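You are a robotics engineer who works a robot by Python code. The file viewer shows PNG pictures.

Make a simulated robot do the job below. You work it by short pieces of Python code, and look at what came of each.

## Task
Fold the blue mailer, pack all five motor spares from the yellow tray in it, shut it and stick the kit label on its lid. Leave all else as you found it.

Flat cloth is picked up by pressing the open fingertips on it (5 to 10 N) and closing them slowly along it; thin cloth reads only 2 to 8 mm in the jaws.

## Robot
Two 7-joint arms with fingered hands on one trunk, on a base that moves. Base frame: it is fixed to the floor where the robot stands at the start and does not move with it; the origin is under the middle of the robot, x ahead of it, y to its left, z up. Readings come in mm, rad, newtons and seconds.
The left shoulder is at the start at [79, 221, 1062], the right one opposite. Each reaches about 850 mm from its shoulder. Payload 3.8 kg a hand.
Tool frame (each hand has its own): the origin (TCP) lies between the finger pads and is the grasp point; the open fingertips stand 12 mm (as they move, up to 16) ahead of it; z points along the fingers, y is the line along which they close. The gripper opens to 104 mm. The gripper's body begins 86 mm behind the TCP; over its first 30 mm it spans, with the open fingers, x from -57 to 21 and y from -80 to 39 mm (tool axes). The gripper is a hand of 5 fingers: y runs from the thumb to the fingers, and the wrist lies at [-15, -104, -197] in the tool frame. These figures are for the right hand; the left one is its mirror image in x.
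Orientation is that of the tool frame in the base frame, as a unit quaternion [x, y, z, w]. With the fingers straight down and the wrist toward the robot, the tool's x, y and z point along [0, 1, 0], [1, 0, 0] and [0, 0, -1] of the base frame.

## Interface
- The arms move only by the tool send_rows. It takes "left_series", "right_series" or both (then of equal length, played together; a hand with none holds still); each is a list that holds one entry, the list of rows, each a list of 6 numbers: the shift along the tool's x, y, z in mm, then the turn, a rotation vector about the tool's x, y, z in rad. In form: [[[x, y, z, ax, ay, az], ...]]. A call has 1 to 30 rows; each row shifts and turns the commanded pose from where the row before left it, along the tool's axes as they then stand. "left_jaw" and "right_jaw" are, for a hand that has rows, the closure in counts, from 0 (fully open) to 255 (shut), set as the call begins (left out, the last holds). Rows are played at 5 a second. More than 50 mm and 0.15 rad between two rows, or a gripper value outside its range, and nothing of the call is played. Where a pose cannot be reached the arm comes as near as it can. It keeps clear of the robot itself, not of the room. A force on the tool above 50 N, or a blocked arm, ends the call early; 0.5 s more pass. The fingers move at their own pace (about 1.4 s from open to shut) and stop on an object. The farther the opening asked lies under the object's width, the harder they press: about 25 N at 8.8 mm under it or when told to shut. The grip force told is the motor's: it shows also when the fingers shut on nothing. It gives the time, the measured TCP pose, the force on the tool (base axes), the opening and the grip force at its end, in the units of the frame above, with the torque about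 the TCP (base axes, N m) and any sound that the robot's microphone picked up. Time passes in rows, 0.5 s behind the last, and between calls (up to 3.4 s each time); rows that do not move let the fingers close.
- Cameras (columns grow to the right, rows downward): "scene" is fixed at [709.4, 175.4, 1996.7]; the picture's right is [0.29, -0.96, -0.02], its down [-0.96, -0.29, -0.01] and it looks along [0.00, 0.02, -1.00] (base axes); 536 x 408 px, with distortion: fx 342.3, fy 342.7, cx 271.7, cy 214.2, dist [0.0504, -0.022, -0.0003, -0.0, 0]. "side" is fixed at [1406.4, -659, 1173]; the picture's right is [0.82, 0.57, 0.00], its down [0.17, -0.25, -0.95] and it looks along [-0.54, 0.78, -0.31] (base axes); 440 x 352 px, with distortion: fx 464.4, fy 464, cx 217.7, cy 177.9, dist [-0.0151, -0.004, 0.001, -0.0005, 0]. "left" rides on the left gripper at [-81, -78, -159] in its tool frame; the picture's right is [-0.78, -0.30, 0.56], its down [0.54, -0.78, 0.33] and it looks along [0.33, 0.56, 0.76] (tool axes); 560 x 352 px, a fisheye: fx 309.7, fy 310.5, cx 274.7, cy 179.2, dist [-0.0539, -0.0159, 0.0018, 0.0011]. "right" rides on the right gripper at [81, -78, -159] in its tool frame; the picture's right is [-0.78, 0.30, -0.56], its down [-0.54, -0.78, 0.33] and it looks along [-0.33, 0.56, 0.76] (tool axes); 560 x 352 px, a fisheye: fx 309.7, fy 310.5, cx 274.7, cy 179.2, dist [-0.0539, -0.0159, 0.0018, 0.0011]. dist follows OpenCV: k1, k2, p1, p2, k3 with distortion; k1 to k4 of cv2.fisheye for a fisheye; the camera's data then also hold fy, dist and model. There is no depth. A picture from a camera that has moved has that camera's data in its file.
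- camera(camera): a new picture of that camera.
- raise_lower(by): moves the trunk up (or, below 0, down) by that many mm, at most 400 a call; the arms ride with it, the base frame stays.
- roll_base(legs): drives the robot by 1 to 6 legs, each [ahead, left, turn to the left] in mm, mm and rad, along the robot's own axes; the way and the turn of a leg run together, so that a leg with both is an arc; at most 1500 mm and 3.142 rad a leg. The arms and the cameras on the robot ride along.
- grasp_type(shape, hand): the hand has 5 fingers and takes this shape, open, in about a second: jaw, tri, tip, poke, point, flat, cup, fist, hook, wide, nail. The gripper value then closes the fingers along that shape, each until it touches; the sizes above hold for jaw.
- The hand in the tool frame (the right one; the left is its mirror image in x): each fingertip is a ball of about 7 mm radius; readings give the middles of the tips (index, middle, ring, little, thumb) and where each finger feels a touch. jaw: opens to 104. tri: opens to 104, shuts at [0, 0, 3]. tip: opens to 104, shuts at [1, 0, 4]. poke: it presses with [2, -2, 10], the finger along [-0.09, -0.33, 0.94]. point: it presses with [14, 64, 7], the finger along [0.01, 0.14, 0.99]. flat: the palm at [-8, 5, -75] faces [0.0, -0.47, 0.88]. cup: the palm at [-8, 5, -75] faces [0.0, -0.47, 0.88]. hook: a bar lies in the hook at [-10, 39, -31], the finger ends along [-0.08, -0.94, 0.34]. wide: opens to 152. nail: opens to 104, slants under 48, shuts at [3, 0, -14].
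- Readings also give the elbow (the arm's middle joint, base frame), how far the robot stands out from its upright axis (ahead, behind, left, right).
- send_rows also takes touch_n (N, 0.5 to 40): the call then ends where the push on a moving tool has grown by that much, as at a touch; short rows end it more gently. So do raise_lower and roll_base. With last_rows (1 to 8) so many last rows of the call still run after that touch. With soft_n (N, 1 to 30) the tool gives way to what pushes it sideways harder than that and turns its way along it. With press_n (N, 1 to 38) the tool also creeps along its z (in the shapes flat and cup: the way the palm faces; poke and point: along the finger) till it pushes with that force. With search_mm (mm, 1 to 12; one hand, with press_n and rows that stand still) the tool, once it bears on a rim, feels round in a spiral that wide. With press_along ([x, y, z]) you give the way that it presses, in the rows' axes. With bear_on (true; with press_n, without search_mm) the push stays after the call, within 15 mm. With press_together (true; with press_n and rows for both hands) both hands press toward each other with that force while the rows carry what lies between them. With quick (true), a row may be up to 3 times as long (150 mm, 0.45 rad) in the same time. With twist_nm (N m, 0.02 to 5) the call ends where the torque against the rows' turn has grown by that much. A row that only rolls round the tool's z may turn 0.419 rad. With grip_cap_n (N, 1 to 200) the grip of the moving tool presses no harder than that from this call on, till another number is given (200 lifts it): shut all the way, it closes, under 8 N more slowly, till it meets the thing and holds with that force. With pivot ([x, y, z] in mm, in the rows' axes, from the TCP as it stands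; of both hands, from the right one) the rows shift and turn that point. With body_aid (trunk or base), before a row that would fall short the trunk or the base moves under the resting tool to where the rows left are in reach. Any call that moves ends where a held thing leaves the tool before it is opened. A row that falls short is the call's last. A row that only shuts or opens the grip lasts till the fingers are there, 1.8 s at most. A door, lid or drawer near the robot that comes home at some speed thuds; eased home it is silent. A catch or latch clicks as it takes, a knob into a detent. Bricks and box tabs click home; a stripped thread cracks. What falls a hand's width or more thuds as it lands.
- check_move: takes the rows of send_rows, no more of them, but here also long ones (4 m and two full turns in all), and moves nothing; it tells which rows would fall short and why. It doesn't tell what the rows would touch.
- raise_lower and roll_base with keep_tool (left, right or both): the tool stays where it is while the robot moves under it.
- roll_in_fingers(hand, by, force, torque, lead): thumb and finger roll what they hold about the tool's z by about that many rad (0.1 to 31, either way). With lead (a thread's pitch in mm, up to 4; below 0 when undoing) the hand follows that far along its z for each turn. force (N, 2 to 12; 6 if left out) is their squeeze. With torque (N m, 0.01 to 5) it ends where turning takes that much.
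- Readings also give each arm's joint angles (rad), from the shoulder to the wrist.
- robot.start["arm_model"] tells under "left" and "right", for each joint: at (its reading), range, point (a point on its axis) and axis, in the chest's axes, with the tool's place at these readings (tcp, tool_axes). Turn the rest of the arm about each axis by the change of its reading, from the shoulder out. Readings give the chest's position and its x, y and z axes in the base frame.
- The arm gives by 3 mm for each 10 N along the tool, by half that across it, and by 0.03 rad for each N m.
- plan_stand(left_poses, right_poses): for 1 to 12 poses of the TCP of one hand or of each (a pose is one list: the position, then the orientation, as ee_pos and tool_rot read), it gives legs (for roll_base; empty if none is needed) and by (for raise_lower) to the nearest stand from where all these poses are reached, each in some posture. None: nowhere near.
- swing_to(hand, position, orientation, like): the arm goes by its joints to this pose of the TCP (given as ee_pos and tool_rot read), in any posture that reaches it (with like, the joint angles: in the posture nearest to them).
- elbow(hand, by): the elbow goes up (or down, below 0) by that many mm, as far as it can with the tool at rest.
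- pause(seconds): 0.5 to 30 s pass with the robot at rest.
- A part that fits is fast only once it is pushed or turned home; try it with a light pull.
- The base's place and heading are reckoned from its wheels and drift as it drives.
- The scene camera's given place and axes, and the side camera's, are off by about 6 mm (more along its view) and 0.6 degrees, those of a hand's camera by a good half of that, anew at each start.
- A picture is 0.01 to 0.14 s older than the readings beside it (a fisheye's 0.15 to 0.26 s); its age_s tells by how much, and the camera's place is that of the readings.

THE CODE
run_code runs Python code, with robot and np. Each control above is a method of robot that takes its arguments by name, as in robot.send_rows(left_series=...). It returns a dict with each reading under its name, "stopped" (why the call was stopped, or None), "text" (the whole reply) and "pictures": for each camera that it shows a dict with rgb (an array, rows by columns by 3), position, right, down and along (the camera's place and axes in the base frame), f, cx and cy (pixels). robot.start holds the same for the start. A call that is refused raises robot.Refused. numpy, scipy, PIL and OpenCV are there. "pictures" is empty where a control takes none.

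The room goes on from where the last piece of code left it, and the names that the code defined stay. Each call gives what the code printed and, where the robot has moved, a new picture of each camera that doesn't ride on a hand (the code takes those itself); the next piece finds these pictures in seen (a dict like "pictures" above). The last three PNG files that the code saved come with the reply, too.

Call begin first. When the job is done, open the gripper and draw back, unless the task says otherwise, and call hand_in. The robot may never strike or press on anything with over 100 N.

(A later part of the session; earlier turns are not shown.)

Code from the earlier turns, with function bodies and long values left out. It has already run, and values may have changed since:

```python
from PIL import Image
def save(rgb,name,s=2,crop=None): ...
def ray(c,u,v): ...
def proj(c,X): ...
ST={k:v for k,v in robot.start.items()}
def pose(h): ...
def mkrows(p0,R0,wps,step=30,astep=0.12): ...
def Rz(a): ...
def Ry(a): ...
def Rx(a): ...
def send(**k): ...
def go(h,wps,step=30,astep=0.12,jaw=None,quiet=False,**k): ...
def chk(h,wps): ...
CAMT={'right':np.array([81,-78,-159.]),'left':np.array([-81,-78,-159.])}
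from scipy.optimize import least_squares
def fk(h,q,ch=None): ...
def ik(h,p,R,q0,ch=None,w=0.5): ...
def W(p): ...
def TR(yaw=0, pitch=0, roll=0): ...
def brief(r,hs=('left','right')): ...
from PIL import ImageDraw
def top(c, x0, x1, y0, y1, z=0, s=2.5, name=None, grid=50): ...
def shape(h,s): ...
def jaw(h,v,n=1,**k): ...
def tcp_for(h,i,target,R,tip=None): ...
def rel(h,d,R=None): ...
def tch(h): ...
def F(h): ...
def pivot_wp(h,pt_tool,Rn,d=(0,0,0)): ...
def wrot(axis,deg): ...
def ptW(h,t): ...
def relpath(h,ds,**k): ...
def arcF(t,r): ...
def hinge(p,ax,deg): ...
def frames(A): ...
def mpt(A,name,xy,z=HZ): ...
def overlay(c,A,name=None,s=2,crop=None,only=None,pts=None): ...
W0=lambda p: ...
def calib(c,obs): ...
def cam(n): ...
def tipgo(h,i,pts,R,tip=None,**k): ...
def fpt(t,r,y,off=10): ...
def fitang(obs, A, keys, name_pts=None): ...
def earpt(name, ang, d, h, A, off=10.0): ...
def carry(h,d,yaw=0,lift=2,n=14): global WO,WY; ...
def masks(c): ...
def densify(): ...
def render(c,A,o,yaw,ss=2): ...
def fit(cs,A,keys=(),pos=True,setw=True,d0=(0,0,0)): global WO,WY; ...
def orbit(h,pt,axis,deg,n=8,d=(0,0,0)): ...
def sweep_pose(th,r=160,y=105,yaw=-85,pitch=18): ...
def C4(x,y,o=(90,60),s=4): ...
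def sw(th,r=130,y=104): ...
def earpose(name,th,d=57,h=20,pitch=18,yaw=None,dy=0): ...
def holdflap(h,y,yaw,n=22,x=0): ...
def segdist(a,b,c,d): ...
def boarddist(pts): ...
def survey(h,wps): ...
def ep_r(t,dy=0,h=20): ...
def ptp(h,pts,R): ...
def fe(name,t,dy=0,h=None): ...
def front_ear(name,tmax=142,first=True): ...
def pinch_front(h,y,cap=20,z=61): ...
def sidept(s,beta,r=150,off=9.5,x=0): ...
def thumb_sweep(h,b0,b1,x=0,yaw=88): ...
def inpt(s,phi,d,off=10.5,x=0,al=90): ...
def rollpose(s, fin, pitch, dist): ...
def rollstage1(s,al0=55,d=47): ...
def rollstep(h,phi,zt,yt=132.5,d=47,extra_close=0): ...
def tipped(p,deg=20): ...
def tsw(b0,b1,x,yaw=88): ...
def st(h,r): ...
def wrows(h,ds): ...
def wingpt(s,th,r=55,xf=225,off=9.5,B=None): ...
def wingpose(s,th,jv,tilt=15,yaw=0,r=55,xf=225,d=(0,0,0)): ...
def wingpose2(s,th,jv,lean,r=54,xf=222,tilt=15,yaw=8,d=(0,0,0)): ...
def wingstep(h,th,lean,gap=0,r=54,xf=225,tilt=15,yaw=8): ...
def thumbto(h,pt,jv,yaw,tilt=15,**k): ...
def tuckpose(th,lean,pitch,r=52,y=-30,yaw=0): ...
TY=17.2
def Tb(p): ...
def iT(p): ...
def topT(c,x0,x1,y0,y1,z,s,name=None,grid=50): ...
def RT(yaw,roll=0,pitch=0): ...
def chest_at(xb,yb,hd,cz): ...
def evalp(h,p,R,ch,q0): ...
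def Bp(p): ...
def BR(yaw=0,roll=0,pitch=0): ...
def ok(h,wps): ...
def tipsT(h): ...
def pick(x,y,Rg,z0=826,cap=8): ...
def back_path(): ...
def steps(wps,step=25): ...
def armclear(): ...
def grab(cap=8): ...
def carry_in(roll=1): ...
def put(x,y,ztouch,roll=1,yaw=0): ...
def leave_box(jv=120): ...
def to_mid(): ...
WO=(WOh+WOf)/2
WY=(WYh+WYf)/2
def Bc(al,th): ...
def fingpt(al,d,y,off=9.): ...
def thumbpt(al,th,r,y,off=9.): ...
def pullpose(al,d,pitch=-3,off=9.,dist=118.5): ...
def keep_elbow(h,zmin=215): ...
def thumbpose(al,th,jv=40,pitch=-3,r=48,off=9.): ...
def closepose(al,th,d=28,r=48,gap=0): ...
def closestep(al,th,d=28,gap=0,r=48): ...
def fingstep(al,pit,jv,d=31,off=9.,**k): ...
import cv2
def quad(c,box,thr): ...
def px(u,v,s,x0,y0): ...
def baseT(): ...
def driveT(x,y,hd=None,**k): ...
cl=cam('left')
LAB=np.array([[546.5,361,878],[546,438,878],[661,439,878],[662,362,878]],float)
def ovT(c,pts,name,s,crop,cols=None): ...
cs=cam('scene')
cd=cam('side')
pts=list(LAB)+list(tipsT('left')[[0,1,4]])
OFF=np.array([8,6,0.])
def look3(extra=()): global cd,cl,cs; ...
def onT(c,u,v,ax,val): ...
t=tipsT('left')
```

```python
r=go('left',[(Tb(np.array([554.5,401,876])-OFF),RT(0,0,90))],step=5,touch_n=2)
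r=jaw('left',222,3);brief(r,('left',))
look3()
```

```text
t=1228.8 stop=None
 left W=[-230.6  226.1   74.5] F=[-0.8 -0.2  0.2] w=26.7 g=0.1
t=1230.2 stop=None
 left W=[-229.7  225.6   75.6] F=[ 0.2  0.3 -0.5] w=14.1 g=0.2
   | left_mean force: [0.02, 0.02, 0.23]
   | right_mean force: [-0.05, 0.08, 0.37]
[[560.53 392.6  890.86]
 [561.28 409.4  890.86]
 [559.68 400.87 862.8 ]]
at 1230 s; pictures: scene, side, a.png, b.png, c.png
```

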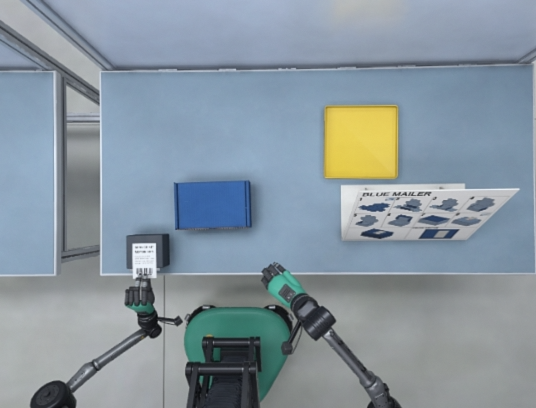

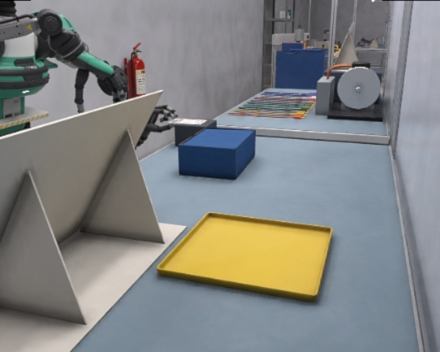

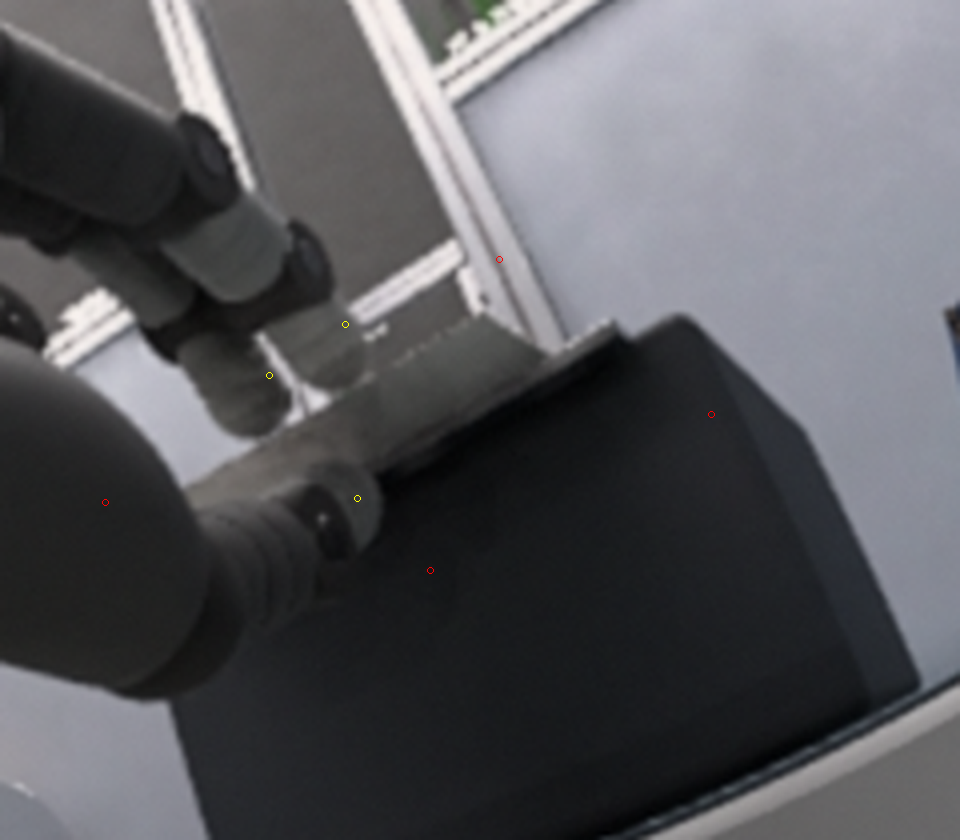

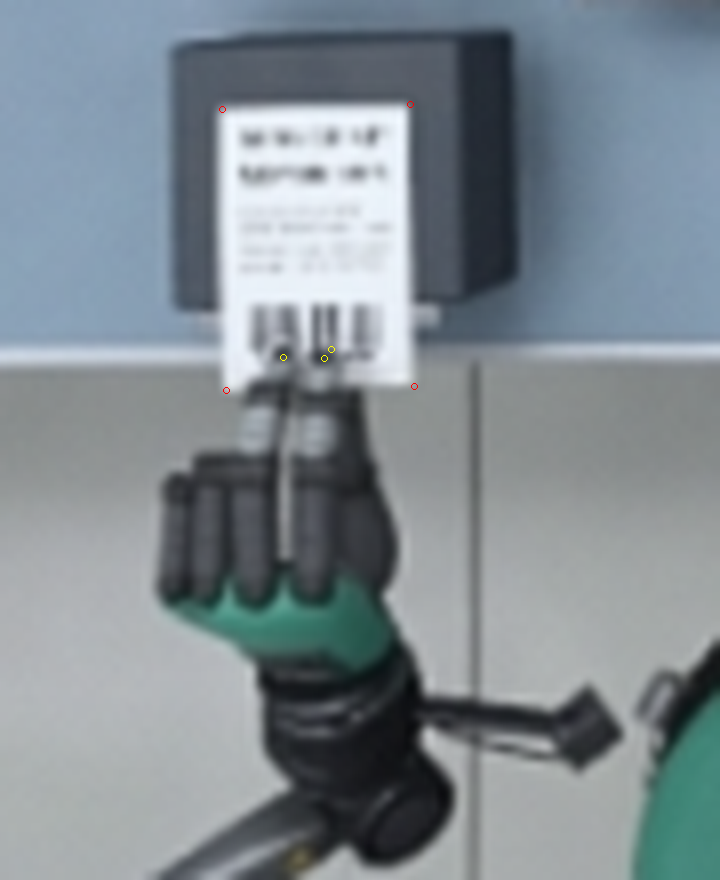

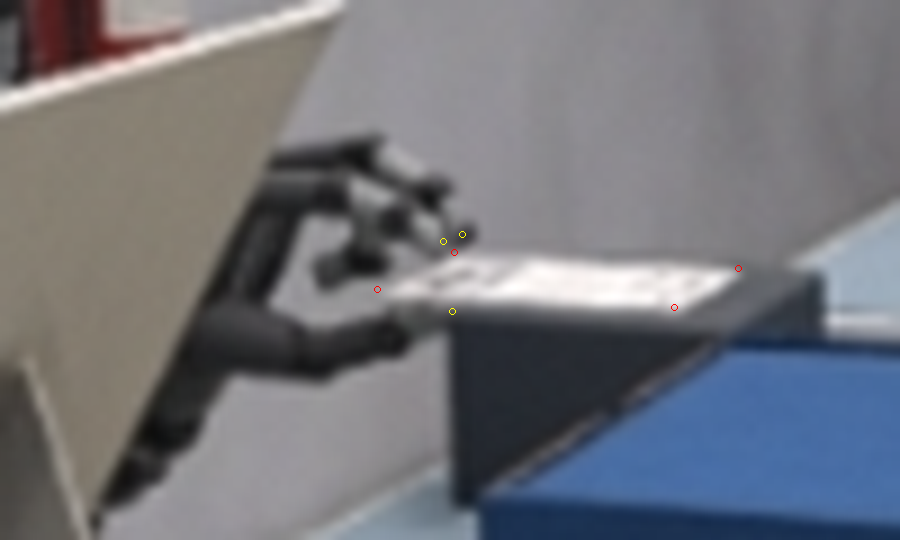

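```python
r=jaw('left',255,5,grip_cap_n=14);brief(r,('left',));print(tch('left'),ST['left_fingertips'])
look3()
PG=pose('left')
```

```text
t=1232.1 stop=None
 left W=[-231.1  225.3   75.2] F=[ 0.7 -1.1  2.9] w=0.0 g=14.0
   | left_mean force: [0.27, -0.17, 1.14]
   | left_touch: [[-9.3, -0.8, 3.8], [10.6, -0.8, 4.5], -, -, [-0.8, -2.1, 1.9]]
   | right_mean force: [0.11, 0.01, 0.14]
['left_mean force: [0.27, -0.17, 1.14]', 'left_touch: [[-9.3, -0.8, 3.8], [10.6, -0.8, 4.5], -, -, [-0.8, -2.1, 1.9]]'] [[-9.5, 2.6, 4.4], [11.6, 3.0, 4.6], [24.3, -7.1, -62.8], [36.3, -7.0, -67.5], [1.3, -7.6, 1.9]]
[[559.33 390.85 878.76]
 [559.64 411.95 879.28]
 [556.91 401.72 868.61]]
at 1232 s; pictures: scene, side, a.png, b.png, c.png
```

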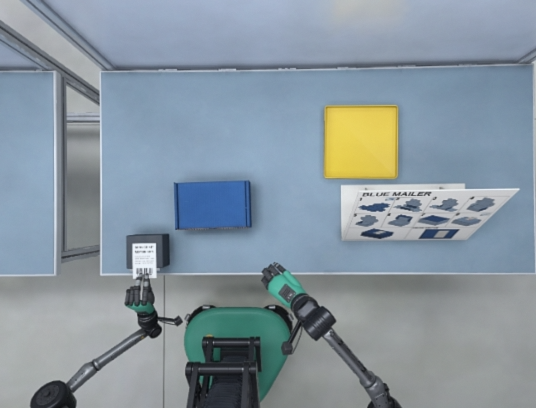

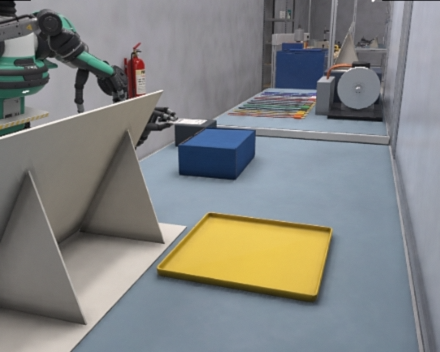

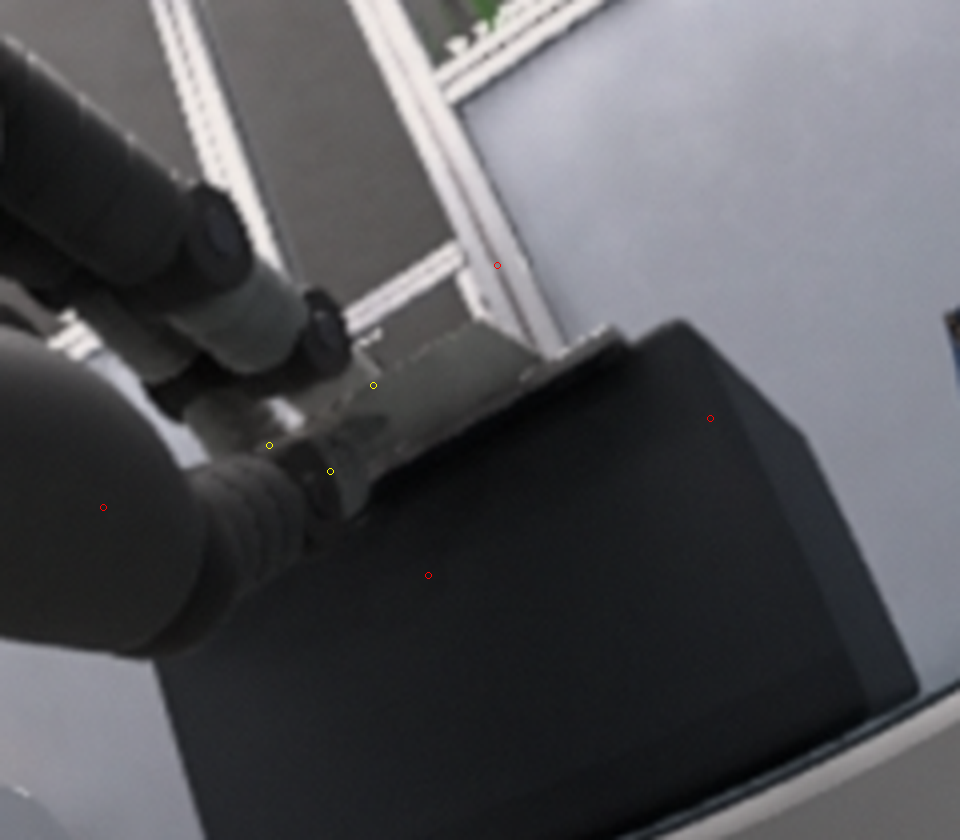

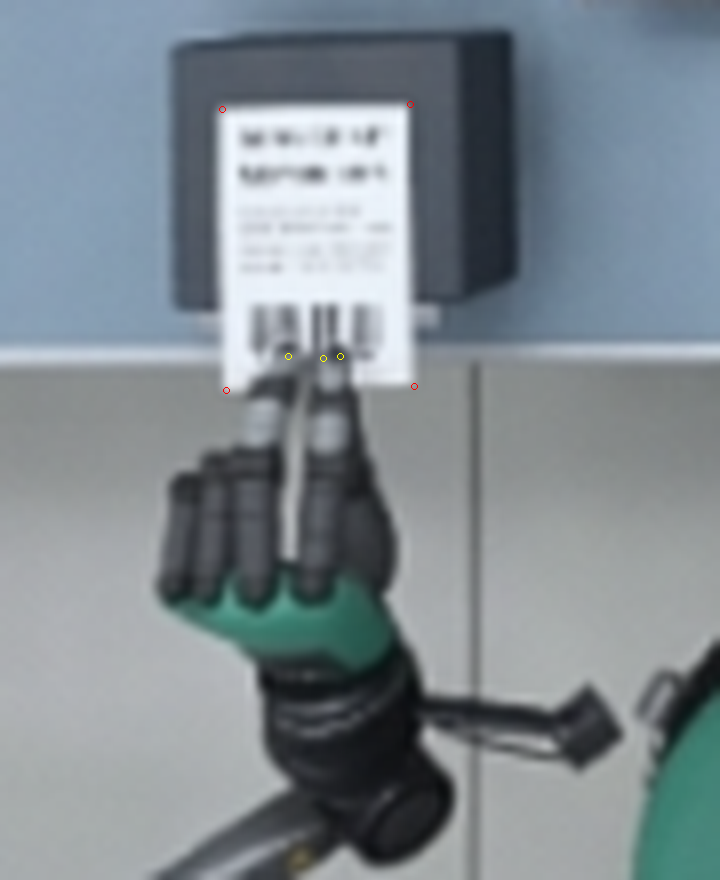

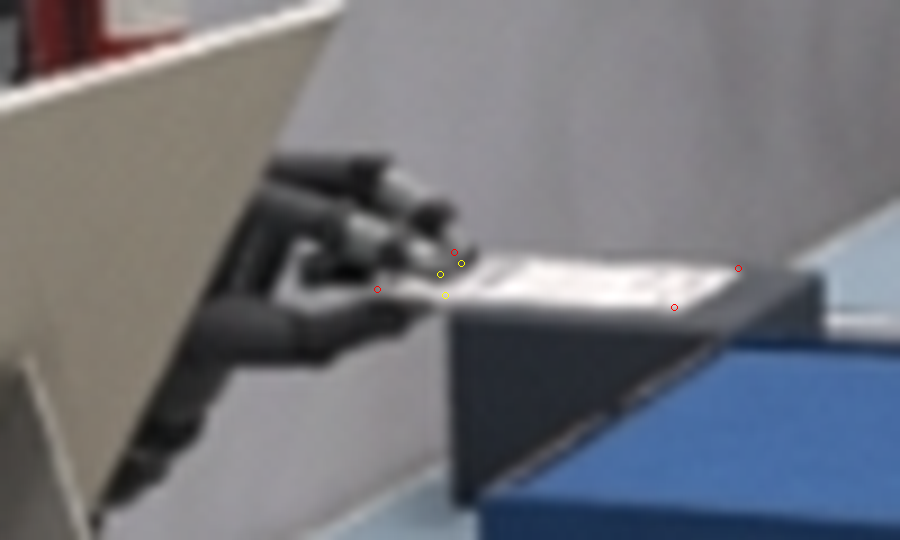

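```python
def FT(h): return Rz(-TY).apply(np.array(ST[h+'_mean force'])).round(2)
p0=iT(PG[0])
for dz,dx in [(4,0),(8,0.5),(14,1.2)]:
    rows=mkrows(*pose('left'),[(Tb(p0+[dx,0,dz]),RT(0,0,90))],3,0.1)+[[0]*6]*3
    r=send(left_series=[rows]);print(dz,r['stopped'],iT(ST['left_ee_pos']),FT('left'),ST['left_torque'],tch('left')[1:],ST['left_width'])
    if np.linalg.norm(FT('left'))>5: break
look3()
```

```text
4 None [547.03 396.57 881.2 ] [-0.24  0.08  0.33] [0.03, 0.0, -0.03] ['left_touch: [[-7.7, -2.1, 3.3], [10.5, -2.3, 3.4], -, -, [0.3, -2.1, 2.5]]'] 0.0
8 None [547.52 394.43 884.4 ] [ 0.18 -0.05  0.13] [-0.02, -0.04, -0.01] ['left_touch: [[-8.3, -2.0, 4.3], [10.3, -1.8, 4.3], -, -, [0.4, -1.9, 3.2]]'] 0.0
14 None [548.33 393.66 890.1 ] [ 0.46  0.29 -0.18] [0.0, -0.01, -0.02] ['left_touch: [[-8.2, -2.1, 4.0], [8.2, -0.9, 3.8], -, -, [0.0, -1.5, 3.1]]'] 0.0
[[560.21 389.97 892.56]
 [560.53 407.17 893.48]
 [559.45 398.82 882.61]]
at 1236 s; pictures: scene, side, a.png, b.png, c.png
```

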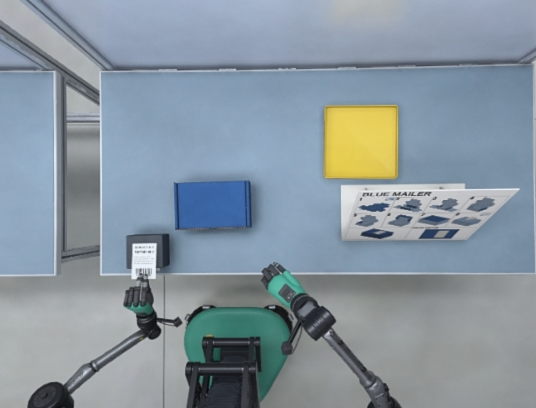

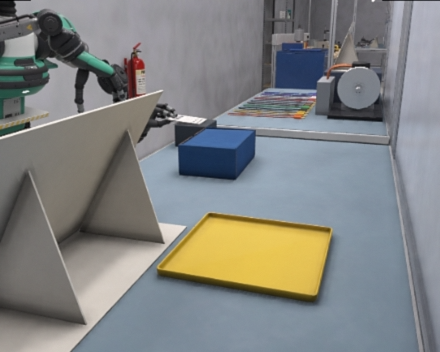

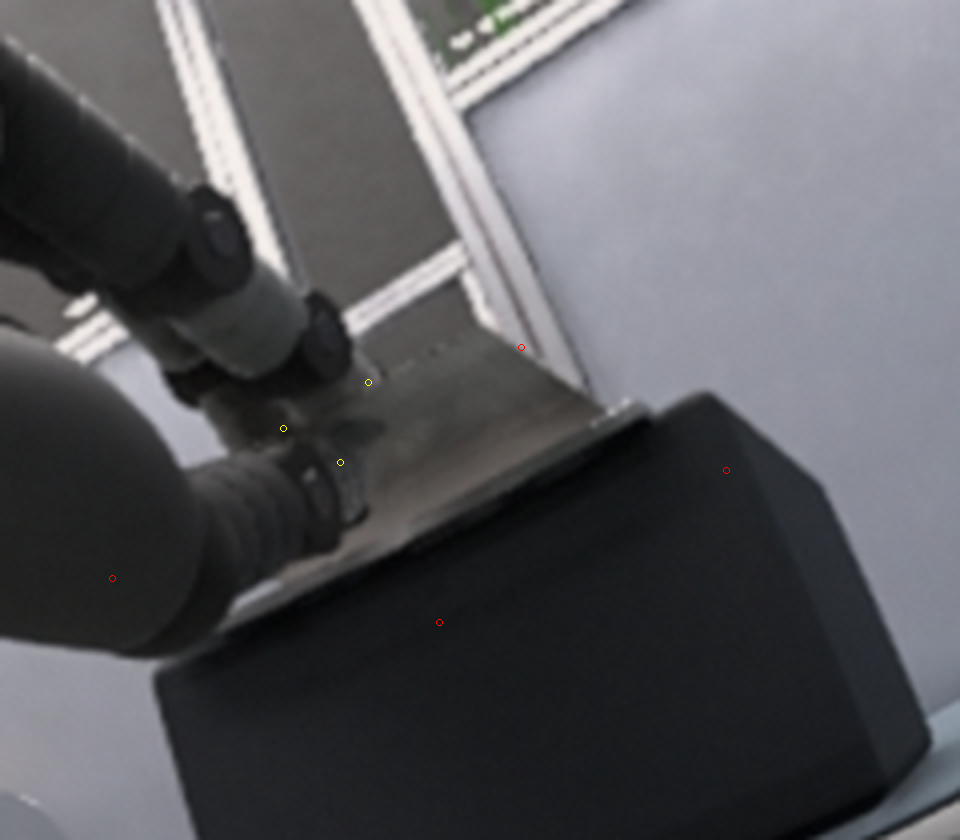

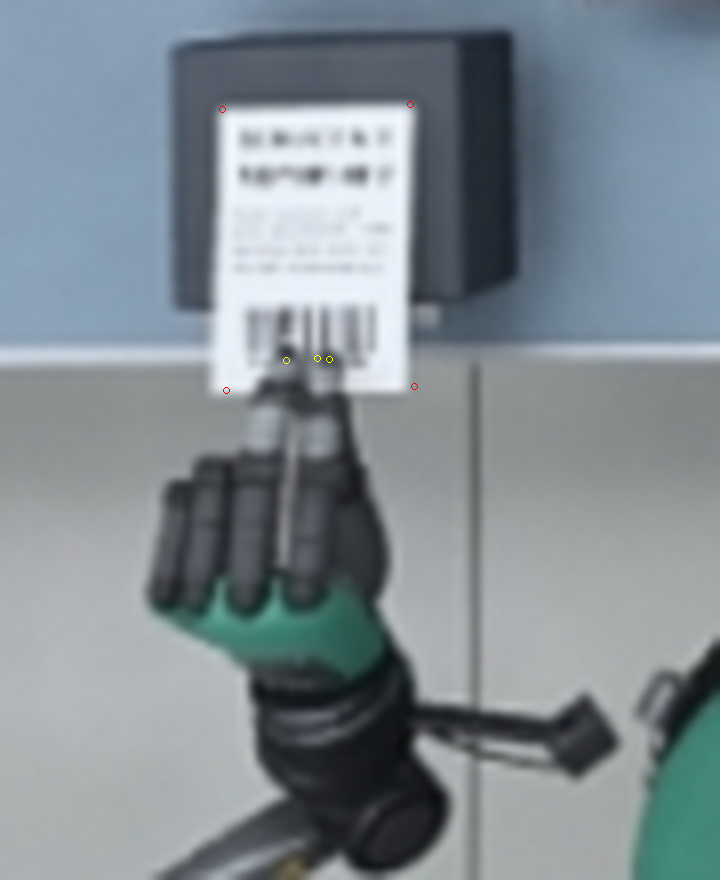

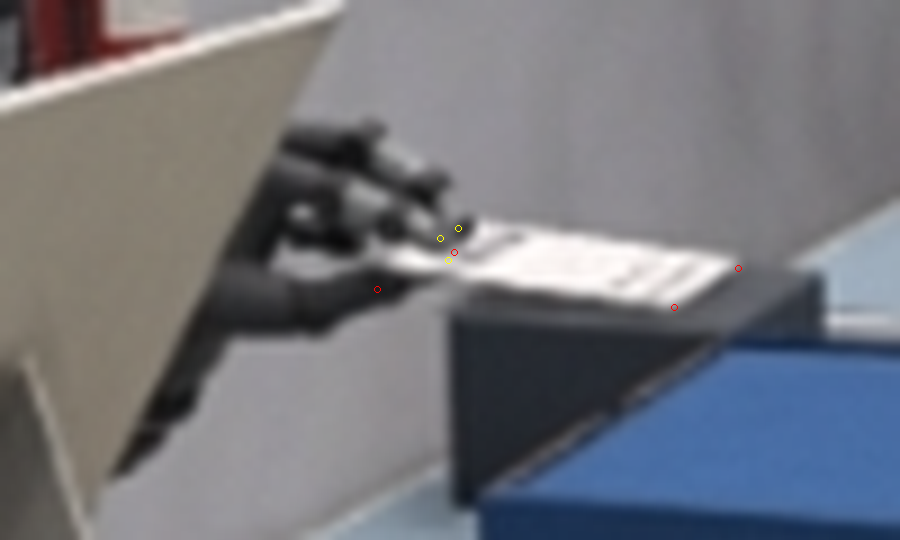

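```python
for dz,dx in [(24,1.5),(40,1.5)]:
    rows=mkrows(*pose('left'),[(Tb(p0+[dx,0,dz]),RT(0,0,90))],4,0.1)+[[0]*6]*3
    r=send(left_series=[rows]);print(dz,r['stopped'],iT(ST['left_ee_pos']),FT('left'),ST['left_torque'],tch('left')[1:],ST['left_width'])
    if np.linalg.norm(FT('left'))>5: break
look3()
```

```text
24 None [547.82 393.71 898.8 ] [-0.23 -0.12 -0.1 ] [0.01, -0.02, -0.01] ['left_touch: [[-7.9, -2.1, 4.5], [7.9, -1.0, 4.4], -, -, [0.0, -2.2, 3.1]]'] 0.0
40 None [548.19 395.9  916.5 ] [ 0.   -0.03  0.05] [0.03, -0.03, 0.02] ['left_touch: [[-8.0, -1.3, 3.5], [8.0, -0.6, 3.9], -, -, [0.1, -1.9, 2.9]]'] 0.0
[[560.25 393.97 919.47]
 [560.41 409.37 919.94]
 [559.3  401.12 909.  ]]
at 1239 s; pictures: scene, side, a.png, b.png, c.png
```

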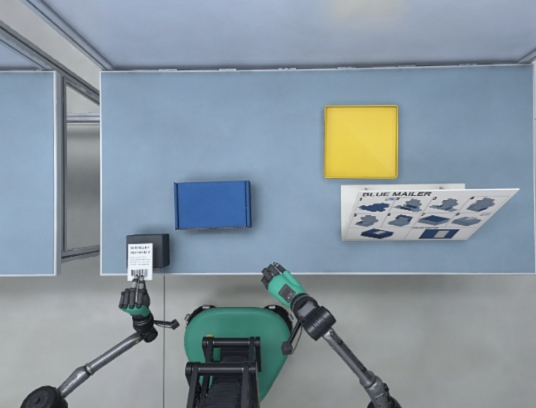

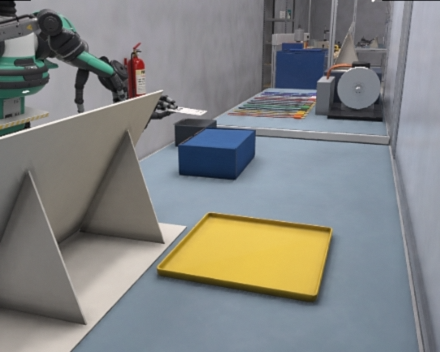

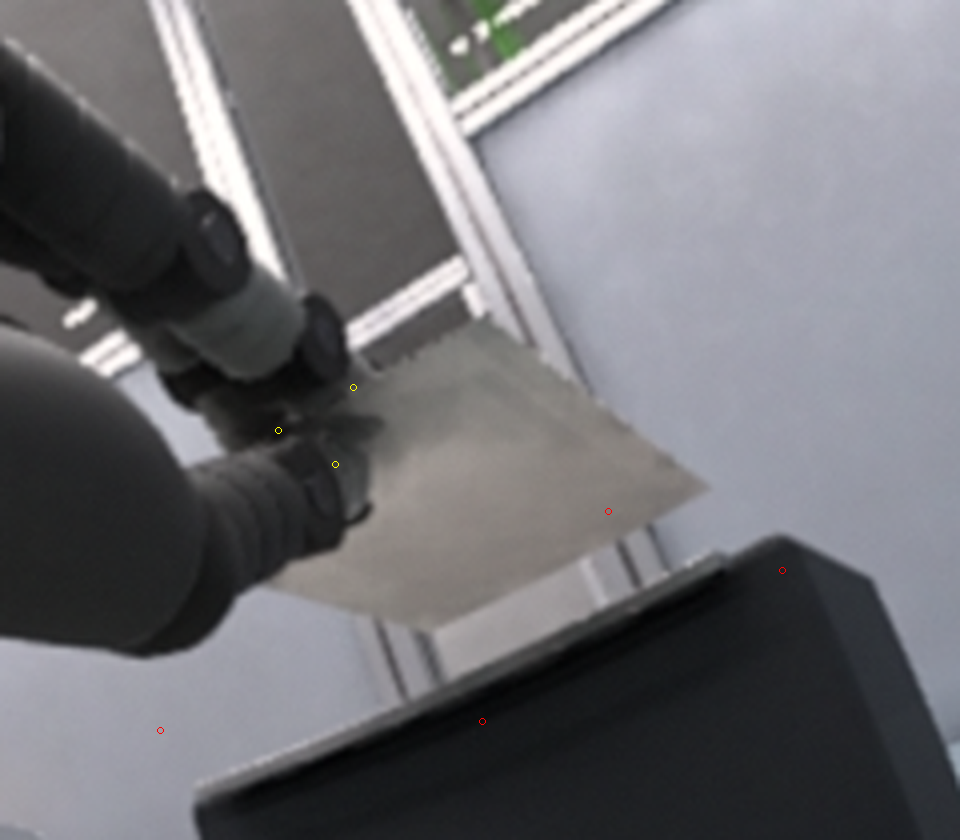

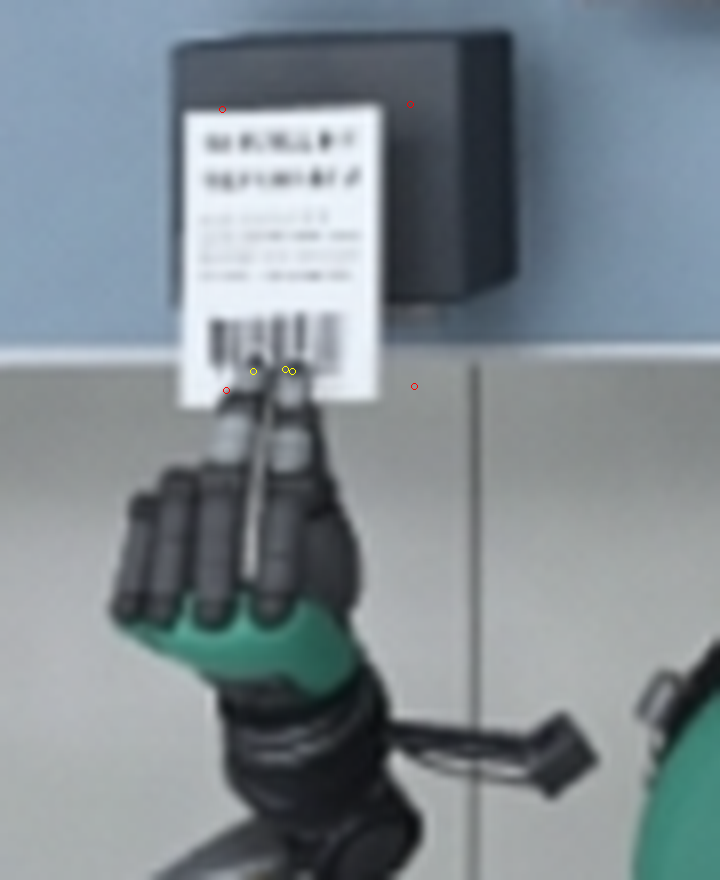

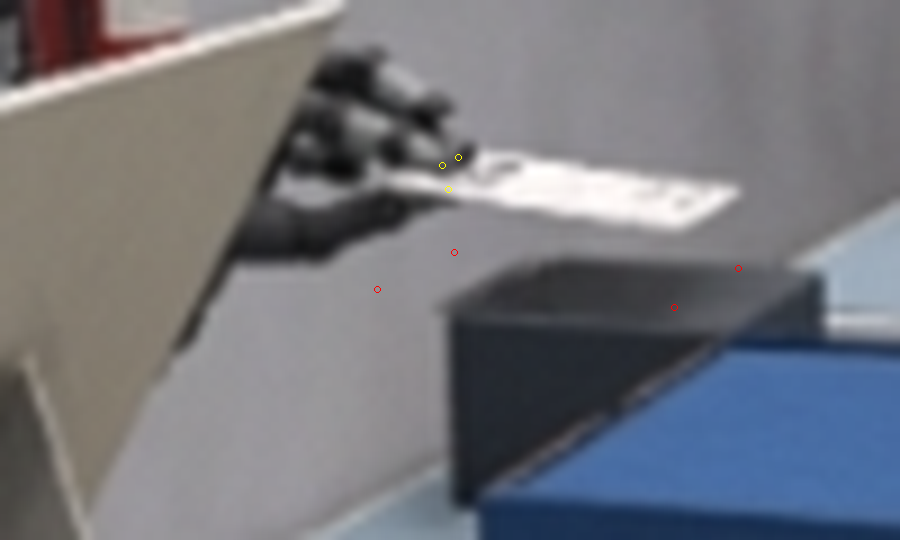

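```python
r=go('left',[(Tb([560,395,965]),RT(0,0,75))],step=10,astep=0.05);print(tch('left'),ST['left_joint angles'],iT(ST['left_elbow']))
Rr=RT(-30,0,35);pr=Tb([400,-380,1060])-Rr.apply(CAMT['right']);print(iT(pr),boarddist(pr[None]))
wps=[(Tb([520,-200,1010]),RT(10,0,20)),(pr,Rr)]
if ok('right',wps):
    r=go('right',wps);cr=cam('right');save(cr['rgb'],'a.png',2.2)
else: chk('right',wps)
```

```text
t=1240.7 stop=None
 left W=[-218.   225.1  163.3] F=[-0.4 -0.6 -0.2] w=0.0 g=13.6
   | left_touch: [[-7.8, -1.0, 4.9], [10.0, -2.1, 3.2], -, -, [0.7, -2.3, 3.7]]
['left_touch: [[-7.8, -1.0, 4.9], [10.0, -2.1, 3.2], -, -, [0.7, -2.3, 3.7]]'] [0.756, 1.267, -1.325, 2.239, -1.22, -1.265, 2.105] [ 171.61  662.27 1042.2 ]
[ 493.81 -527.69  974.49] 226.96440135544313
t=1245.1 stop=None
 right W=[-300.  -696.4  175.8] F=[0.6 0.2 0.4] w=75.3 g=0.1
   | left_touch: [[-8.6, -1.4, 3.3], [10.2, -1.8, 3.5], -, -, [-0.3, -2.6, 2.7]]
at 1245 s; pictures: scene, side, a.png
```

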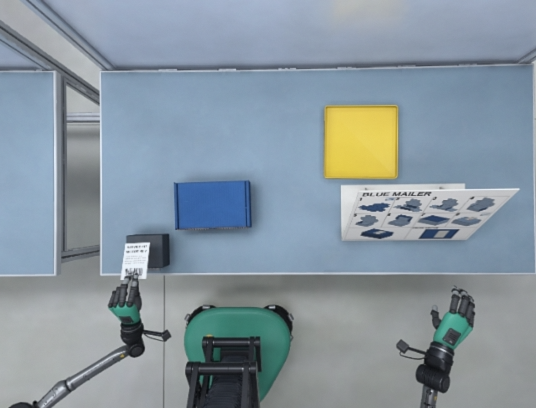

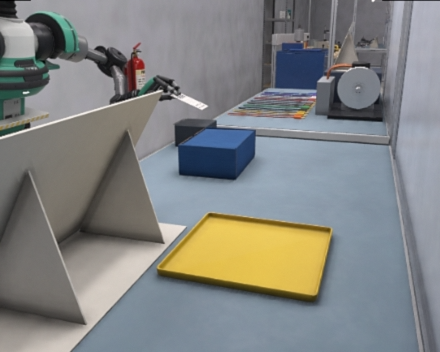

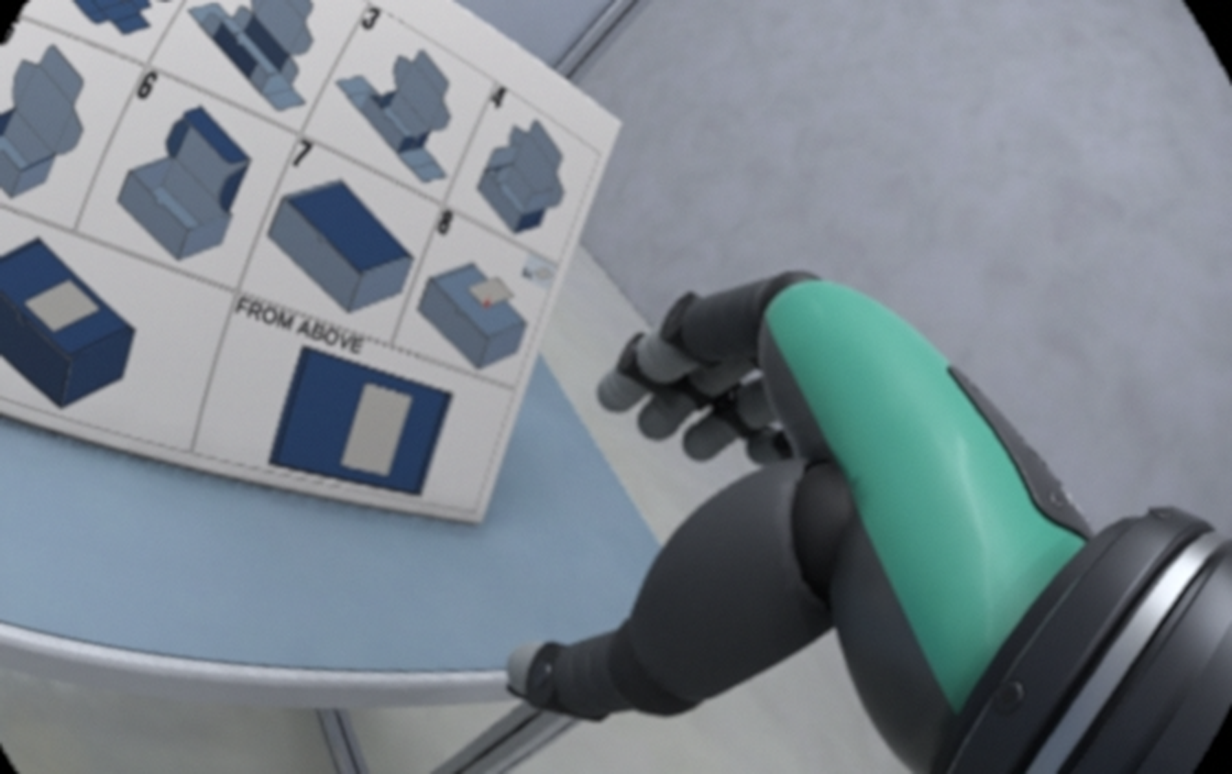

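```python
def nrm(c,u,v):
    o,d=ray(c,u,v);return [d@c['right']/(d@c['along']),d@c['down']/(d@c['along'])]
bx=[(304,347),(453,394),(420,495),(269,462)];lb=[(367,382),(412,396),(388,477),(341,466)]
src=np.float32([nrm(cr,*px(u,v,2.2,0,0)) for u,v in bx])
Hh=cv2.getPerspectiveTransform(src,np.float32([[77.5,121],[77.5,-121],[-77.5,-121],[-77.5,121]]))
o=cv2.perspectiveTransform(np.float32([[nrm(cr,*px(u,v,2.2,0,0)) for u,v in lb]]),Hh)[0];print(o,o.mean(0))
# rectified picture of the whole lower board
Hi=np.linalg.inv(Hh);xs=np.linspace(330,-110,660);ys=np.linspace(700,-230,1395)
X,Y=np.meshgrid(xs,ys,indexing='ij');q=np.stack([X,Y,np.ones_like(X)],-1)@Hi.T;q=q/q[...,2:]
Pw=cr['position']+100*(q[...,:1]*cr['right']+q[...,1:2]*cr['down']+cr['along'])
uv=proj(cr,Pw.reshape(-1,3)).reshape(*X.shape,2).astype(np.float32)
save(cv2.remap(np.asarray(cr['rgb']).astype(np.uint8),uv[...,0],uv[...,1],cv2.INTER_CUBIC),'a.png',1)
wps=[(Tb([520,-200,1010]),RT(10,0,20)),(Tb([540,-60,1000]),RT(45,0,0))]
r=go('right',wps);print(ST['right_joint angles'])
```

```text
[[ 58.57  16.94]
 [ 57.96 -57.1 ]
 [-61.2  -60.28]
 [-60.54  16.28]] [ -1.3  -21.04]
t=1249.3 stop=None
 right W=[-246.6 -231.1  199.2] F=[-0.7  0.   0.1] w=75.3 g=0.1
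   | left_touch: [[-8.1, -2.2, 3.2], [9.0, -0.9, 2.7], -, -, [0.4, -1.9, 3.0]]
[1.435, 1.278, -1.059, 1.979, 1.655, -1.169, -0.115]
at 1249 s; pictures: scene, side, a.png
```

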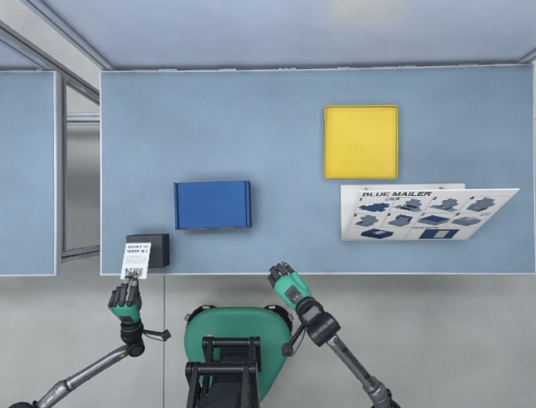

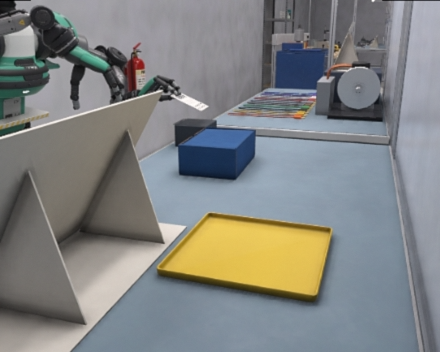

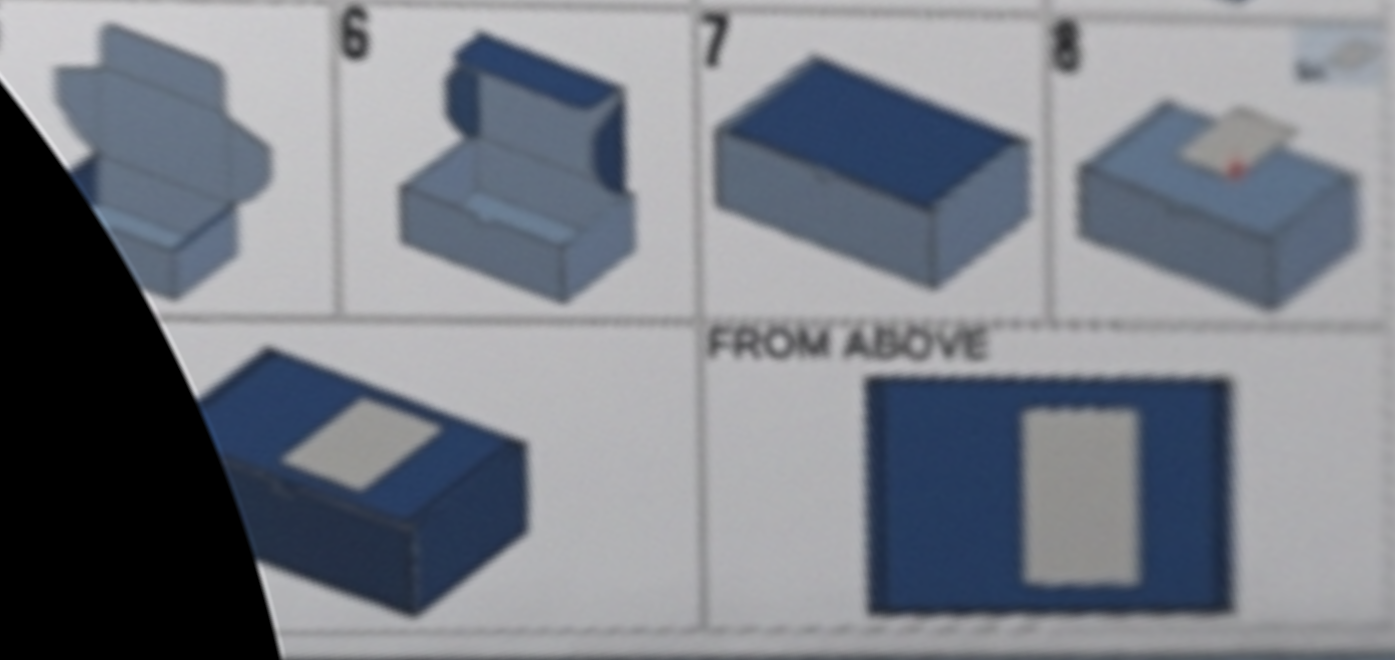

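```python
cl=cam('left');cs=cam('scene');cd=cam('side')
save(cl['rgb'],'a.png',4,(200,130,440,340))
save(cs['rgb'],'b.png',10,(100,230,180,300))
save(cd['rgb'],'c.png',10,(140,70,220,125))
print(ST['left_fingertips'],ST['left_touch'])
for (xb,yb) in [(170,100),(190,130),(210,100),(190,60)]:
    ch=chest_at(xb,yb,0,1140)
    q,e=ik('left',W([-46,-20,110]),TR(0,65),ST['left_joint angles'],ch);J=fk('left',q,ch)[2]
    q2,e2=ik('right',W([50,-20,95]),TR(50),ST['right_joint angles'],ch);J2=fk('right',q2,ch)[2];t=np.linspace(0,1,15)[:,None]
    print((xb,yb),round(e,1),q,iT(J[3]).round(),iT(J[5]).round(),'|',round(e2,1),q2,iT(J2[3]).round(),round(boarddist(J2[3]+(J2[5]-J2[3])*t)))
```

```text
[[-9.1, 2.8, 3.8], [9.9, 3.4, 4.3], [25.4, -4.5, -66.4], [36.7, -5.9, -71.4], [-0.7, -7.6, 2.6]] [[-8.1, -2.2, 3.2], [9.0, -0.9, 2.7], None, None, [0.4, -1.9, 3.0]]
(170, 100) 0.0 [ 0.86  0.62 -1.37  1.92 -1.   -1.3   1.71] [392. 466. 943.] [513. 164. 900.] | 0.0 [ 1.54  0.13 -1.31  0.87  1.4  -0.99 -0.21] [ 512. -130. 1085.] 271
(190, 130) 0.0 [ 0.84  0.54 -1.39  1.92 -1.03 -1.35  1.65] [413. 476. 931.] [513. 164. 900.] | 0.0 [ 1.5   0.29 -1.31  1.1   1.37 -1.   -0.13] [ 525. -146. 1077.] 257
(210, 100) 0.0 [ 0.8   0.66 -1.39  2.03 -1.05 -1.36  1.67] [416. 476. 938.] [513. 164. 900.] | 0.0 [ 1.5   0.26 -1.33  1.17  1.31 -1.   -0.02] [ 546. -169. 1076.] 236
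(190, 60) 0.0 [ 0.82  0.77 -1.36  2.04 -1.02 -1.29  1.75] [389. 463. 957.] [513. 164. 900.] | 0.0 [ 1.54  0.08 -1.34  0.91  1.35 -0.98 -0.1 ] [ 532. -154. 1085.] 252
at 1249 s; pictures: a.png, b.png, c.png
```

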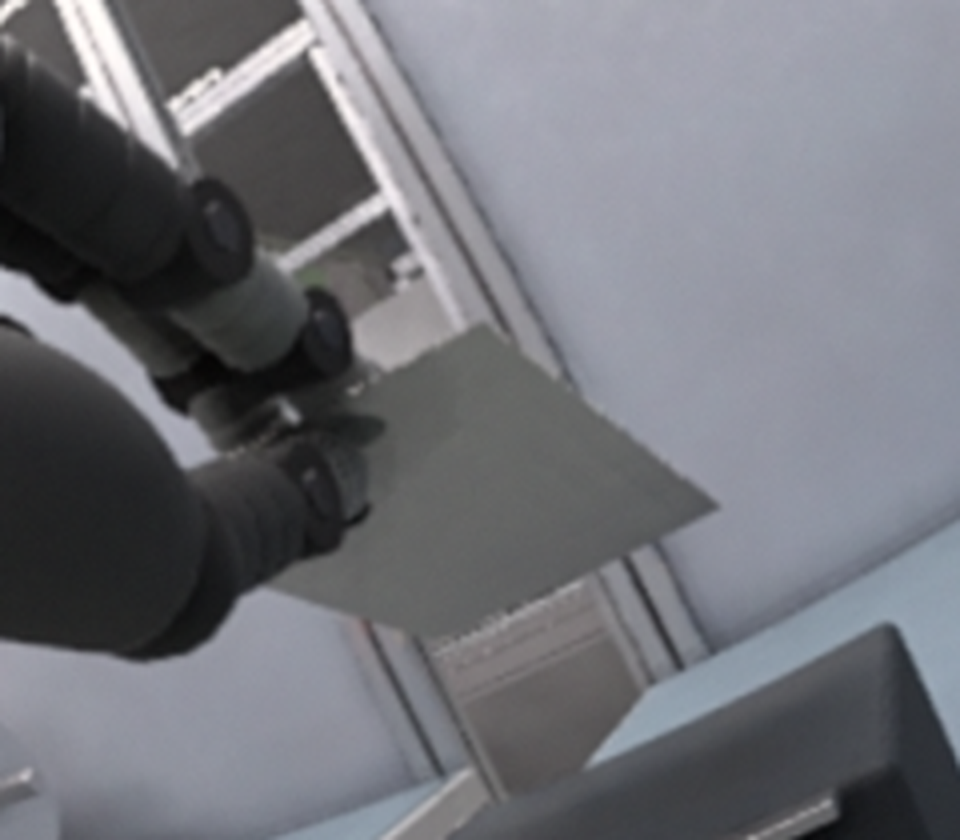

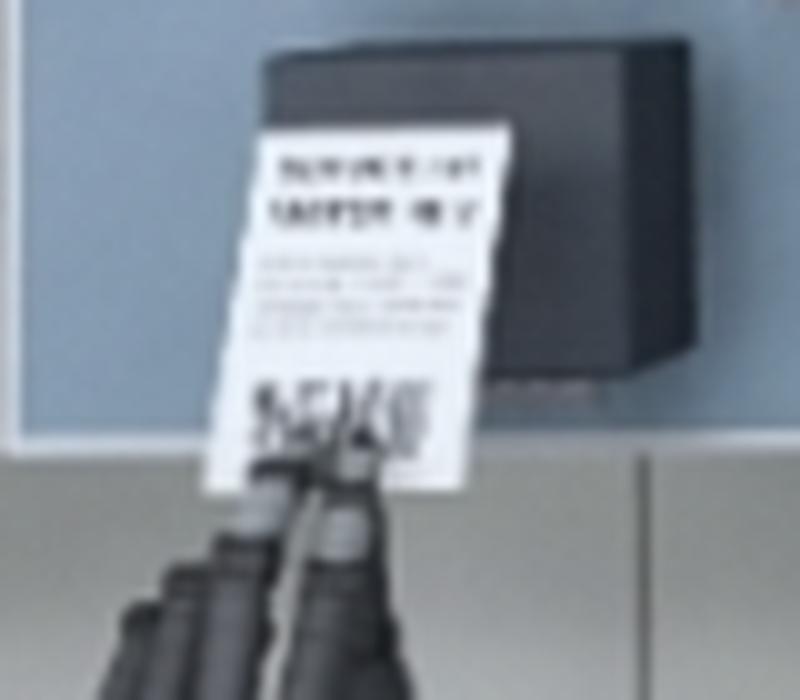

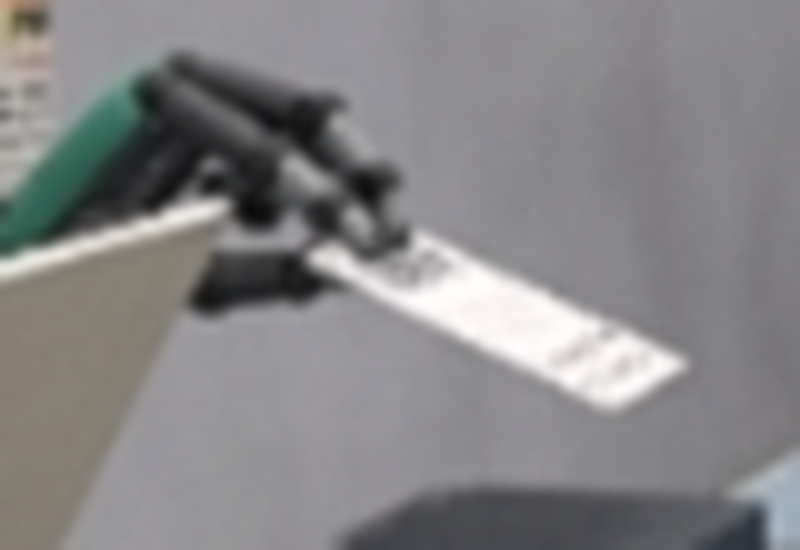

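```python
LW,LL=76.8,115.0
LC={'nr':(-LL/2,-LW/2,0),'nl':(-LL/2,LW/2,0),'fl':(LL/2,LW/2,0),'fr':(LL/2,-LW/2,0)}
def fitlab(obs,x0):
    # obs: list of (cam, {corner:(u,v)}, shift in T to add to the label position for this cam, weight)
    def f(x):
        R=Rz(x[3])*Ry(x[4])*Rx(x[5]);o=[]
        for c,d,sh,w in obs:
            for k,uv in d.items():
                P=Tb(x[:3]+R.apply(LC[k])+sh);o+=list((proj(c,[P])[0]-uv)*w*np.linalg.norm(P-c['position'])/c['f'])
        return np.array(o)
    s=least_squares(f,np.array(x0,float));R=Rz(s.x[3])*Ry(s.x[4])*Rx(s.x[5])
    print('label',s.x.round(1),'rms',np.sqrt(np.mean(s.fun**2)).round(2));return s.x,{k:s.x[:3]+R.apply(v) for k,v in LC.items()}
oS={'nr':px(467,491,10,100,230),'nl':px(201,494,10,100,230),'fl':px(260,131,10,100,230),'fr':px(514,124,10,100,230)}
oD={'nr':px(303,258,10,140,70),'fl':px(690,364,10,140,70),'fr':px(614,413,10,140,70)}
oL={'nr':px(484,321,4,200,130),'fr':px(720,508,4,200,130),'fl':px(436,643,4,200,130)}
xl,C=fitlab([(cs,oS,OFF,1),(cd,oD,OFF,1)],[600,395,945,0,20,0])
p,R=pose('left')
print({k:R.inv().apply(Tb(v)-p).round(1) for k,v in C.items()})
for k in oL: print(k,proj(cl,[Tb(C[k])])[0],oL[k])
shape('right','poke')
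r=go('right',[(Tb([540,30,1010]),RT(50,0,0))])
r=driveT(185,90,0)
print(ST['left_touch'])
```

```text
label [605.8 394.4 945.1   1.2  23.2   3.8] rms 0.66
{'nr': array([-39.4,  -0.9,  -7.7]), 'nl': array([37.3,  3.9, -8.3]), 'fl': array([ 39.2, -12.1, 105.5]), 'fr': array([-37.5, -16.8, 106.1])}
nr [326.65 201.65] (320.5, 209.75)
fr [384.74 252.66] (379.5, 256.5)
fl [311.16 286.  ] (308.5, 290.25)
t=1252.2 stop=None
 right W=[-245.5 -137.2  208.7] F=[0.4 0.2 0. ] w=0.0 g=0.2
   | left_touch: [[-8.7, -1.5, 3.1], [9.1, -0.4, 2.8], -, -, [-1.1, -2.2, 3.6]]
t=1254.4 stop=None
 left W=[-78.3 137.3 163.9] F=[-0.3 -0.1  0. ] w=0.0 g=14.0
 right W=[-106.1 -224.8  207.1] F=[-0.3 -0.7 -0.3] w=0.0 g=0.0
   | left_touch: [[-8.0, -2.4, 3.4], [8.9, -1.0, 2.4], -, -, [0.2, -1.4, 3.4]]
base [187.8  86.9  -0.3]
[[-8.0, -2.4, 3.4], [8.9, -1.0, 2.4], None, None, [0.2, -1.4, 3.4]]
at 1254 s; pictures: scene, side
```

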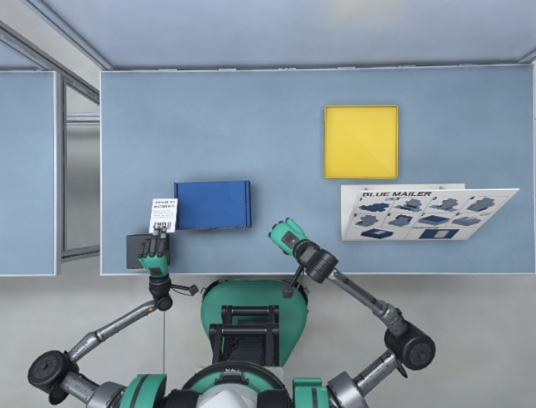

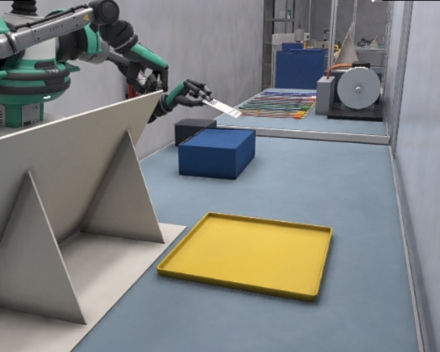

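```python
cs=cam('scene');cd=cam('side');cr=cam('right')
top(cs,-110,110,-150,230,84,3.2,'a.png',grid=50)
BOX=[(77.5,121,84),(77.5,-121,84),(-77.5,-121,84),(-77.5,121,84),(-77.5,-121,0),(77.5,-121,0)]
overlay(cd,None,'b.png',8,(160,70,275,190),pts=BOX)
overlay(cr,None,'c.png',2.5,None,pts=BOX)
print(iT(WO),WY-TY)
```

```text
[782.04 173.26 801.  ] 1.014921470263527
at 1254 s; pictures: a.png, b.png, c.png
```

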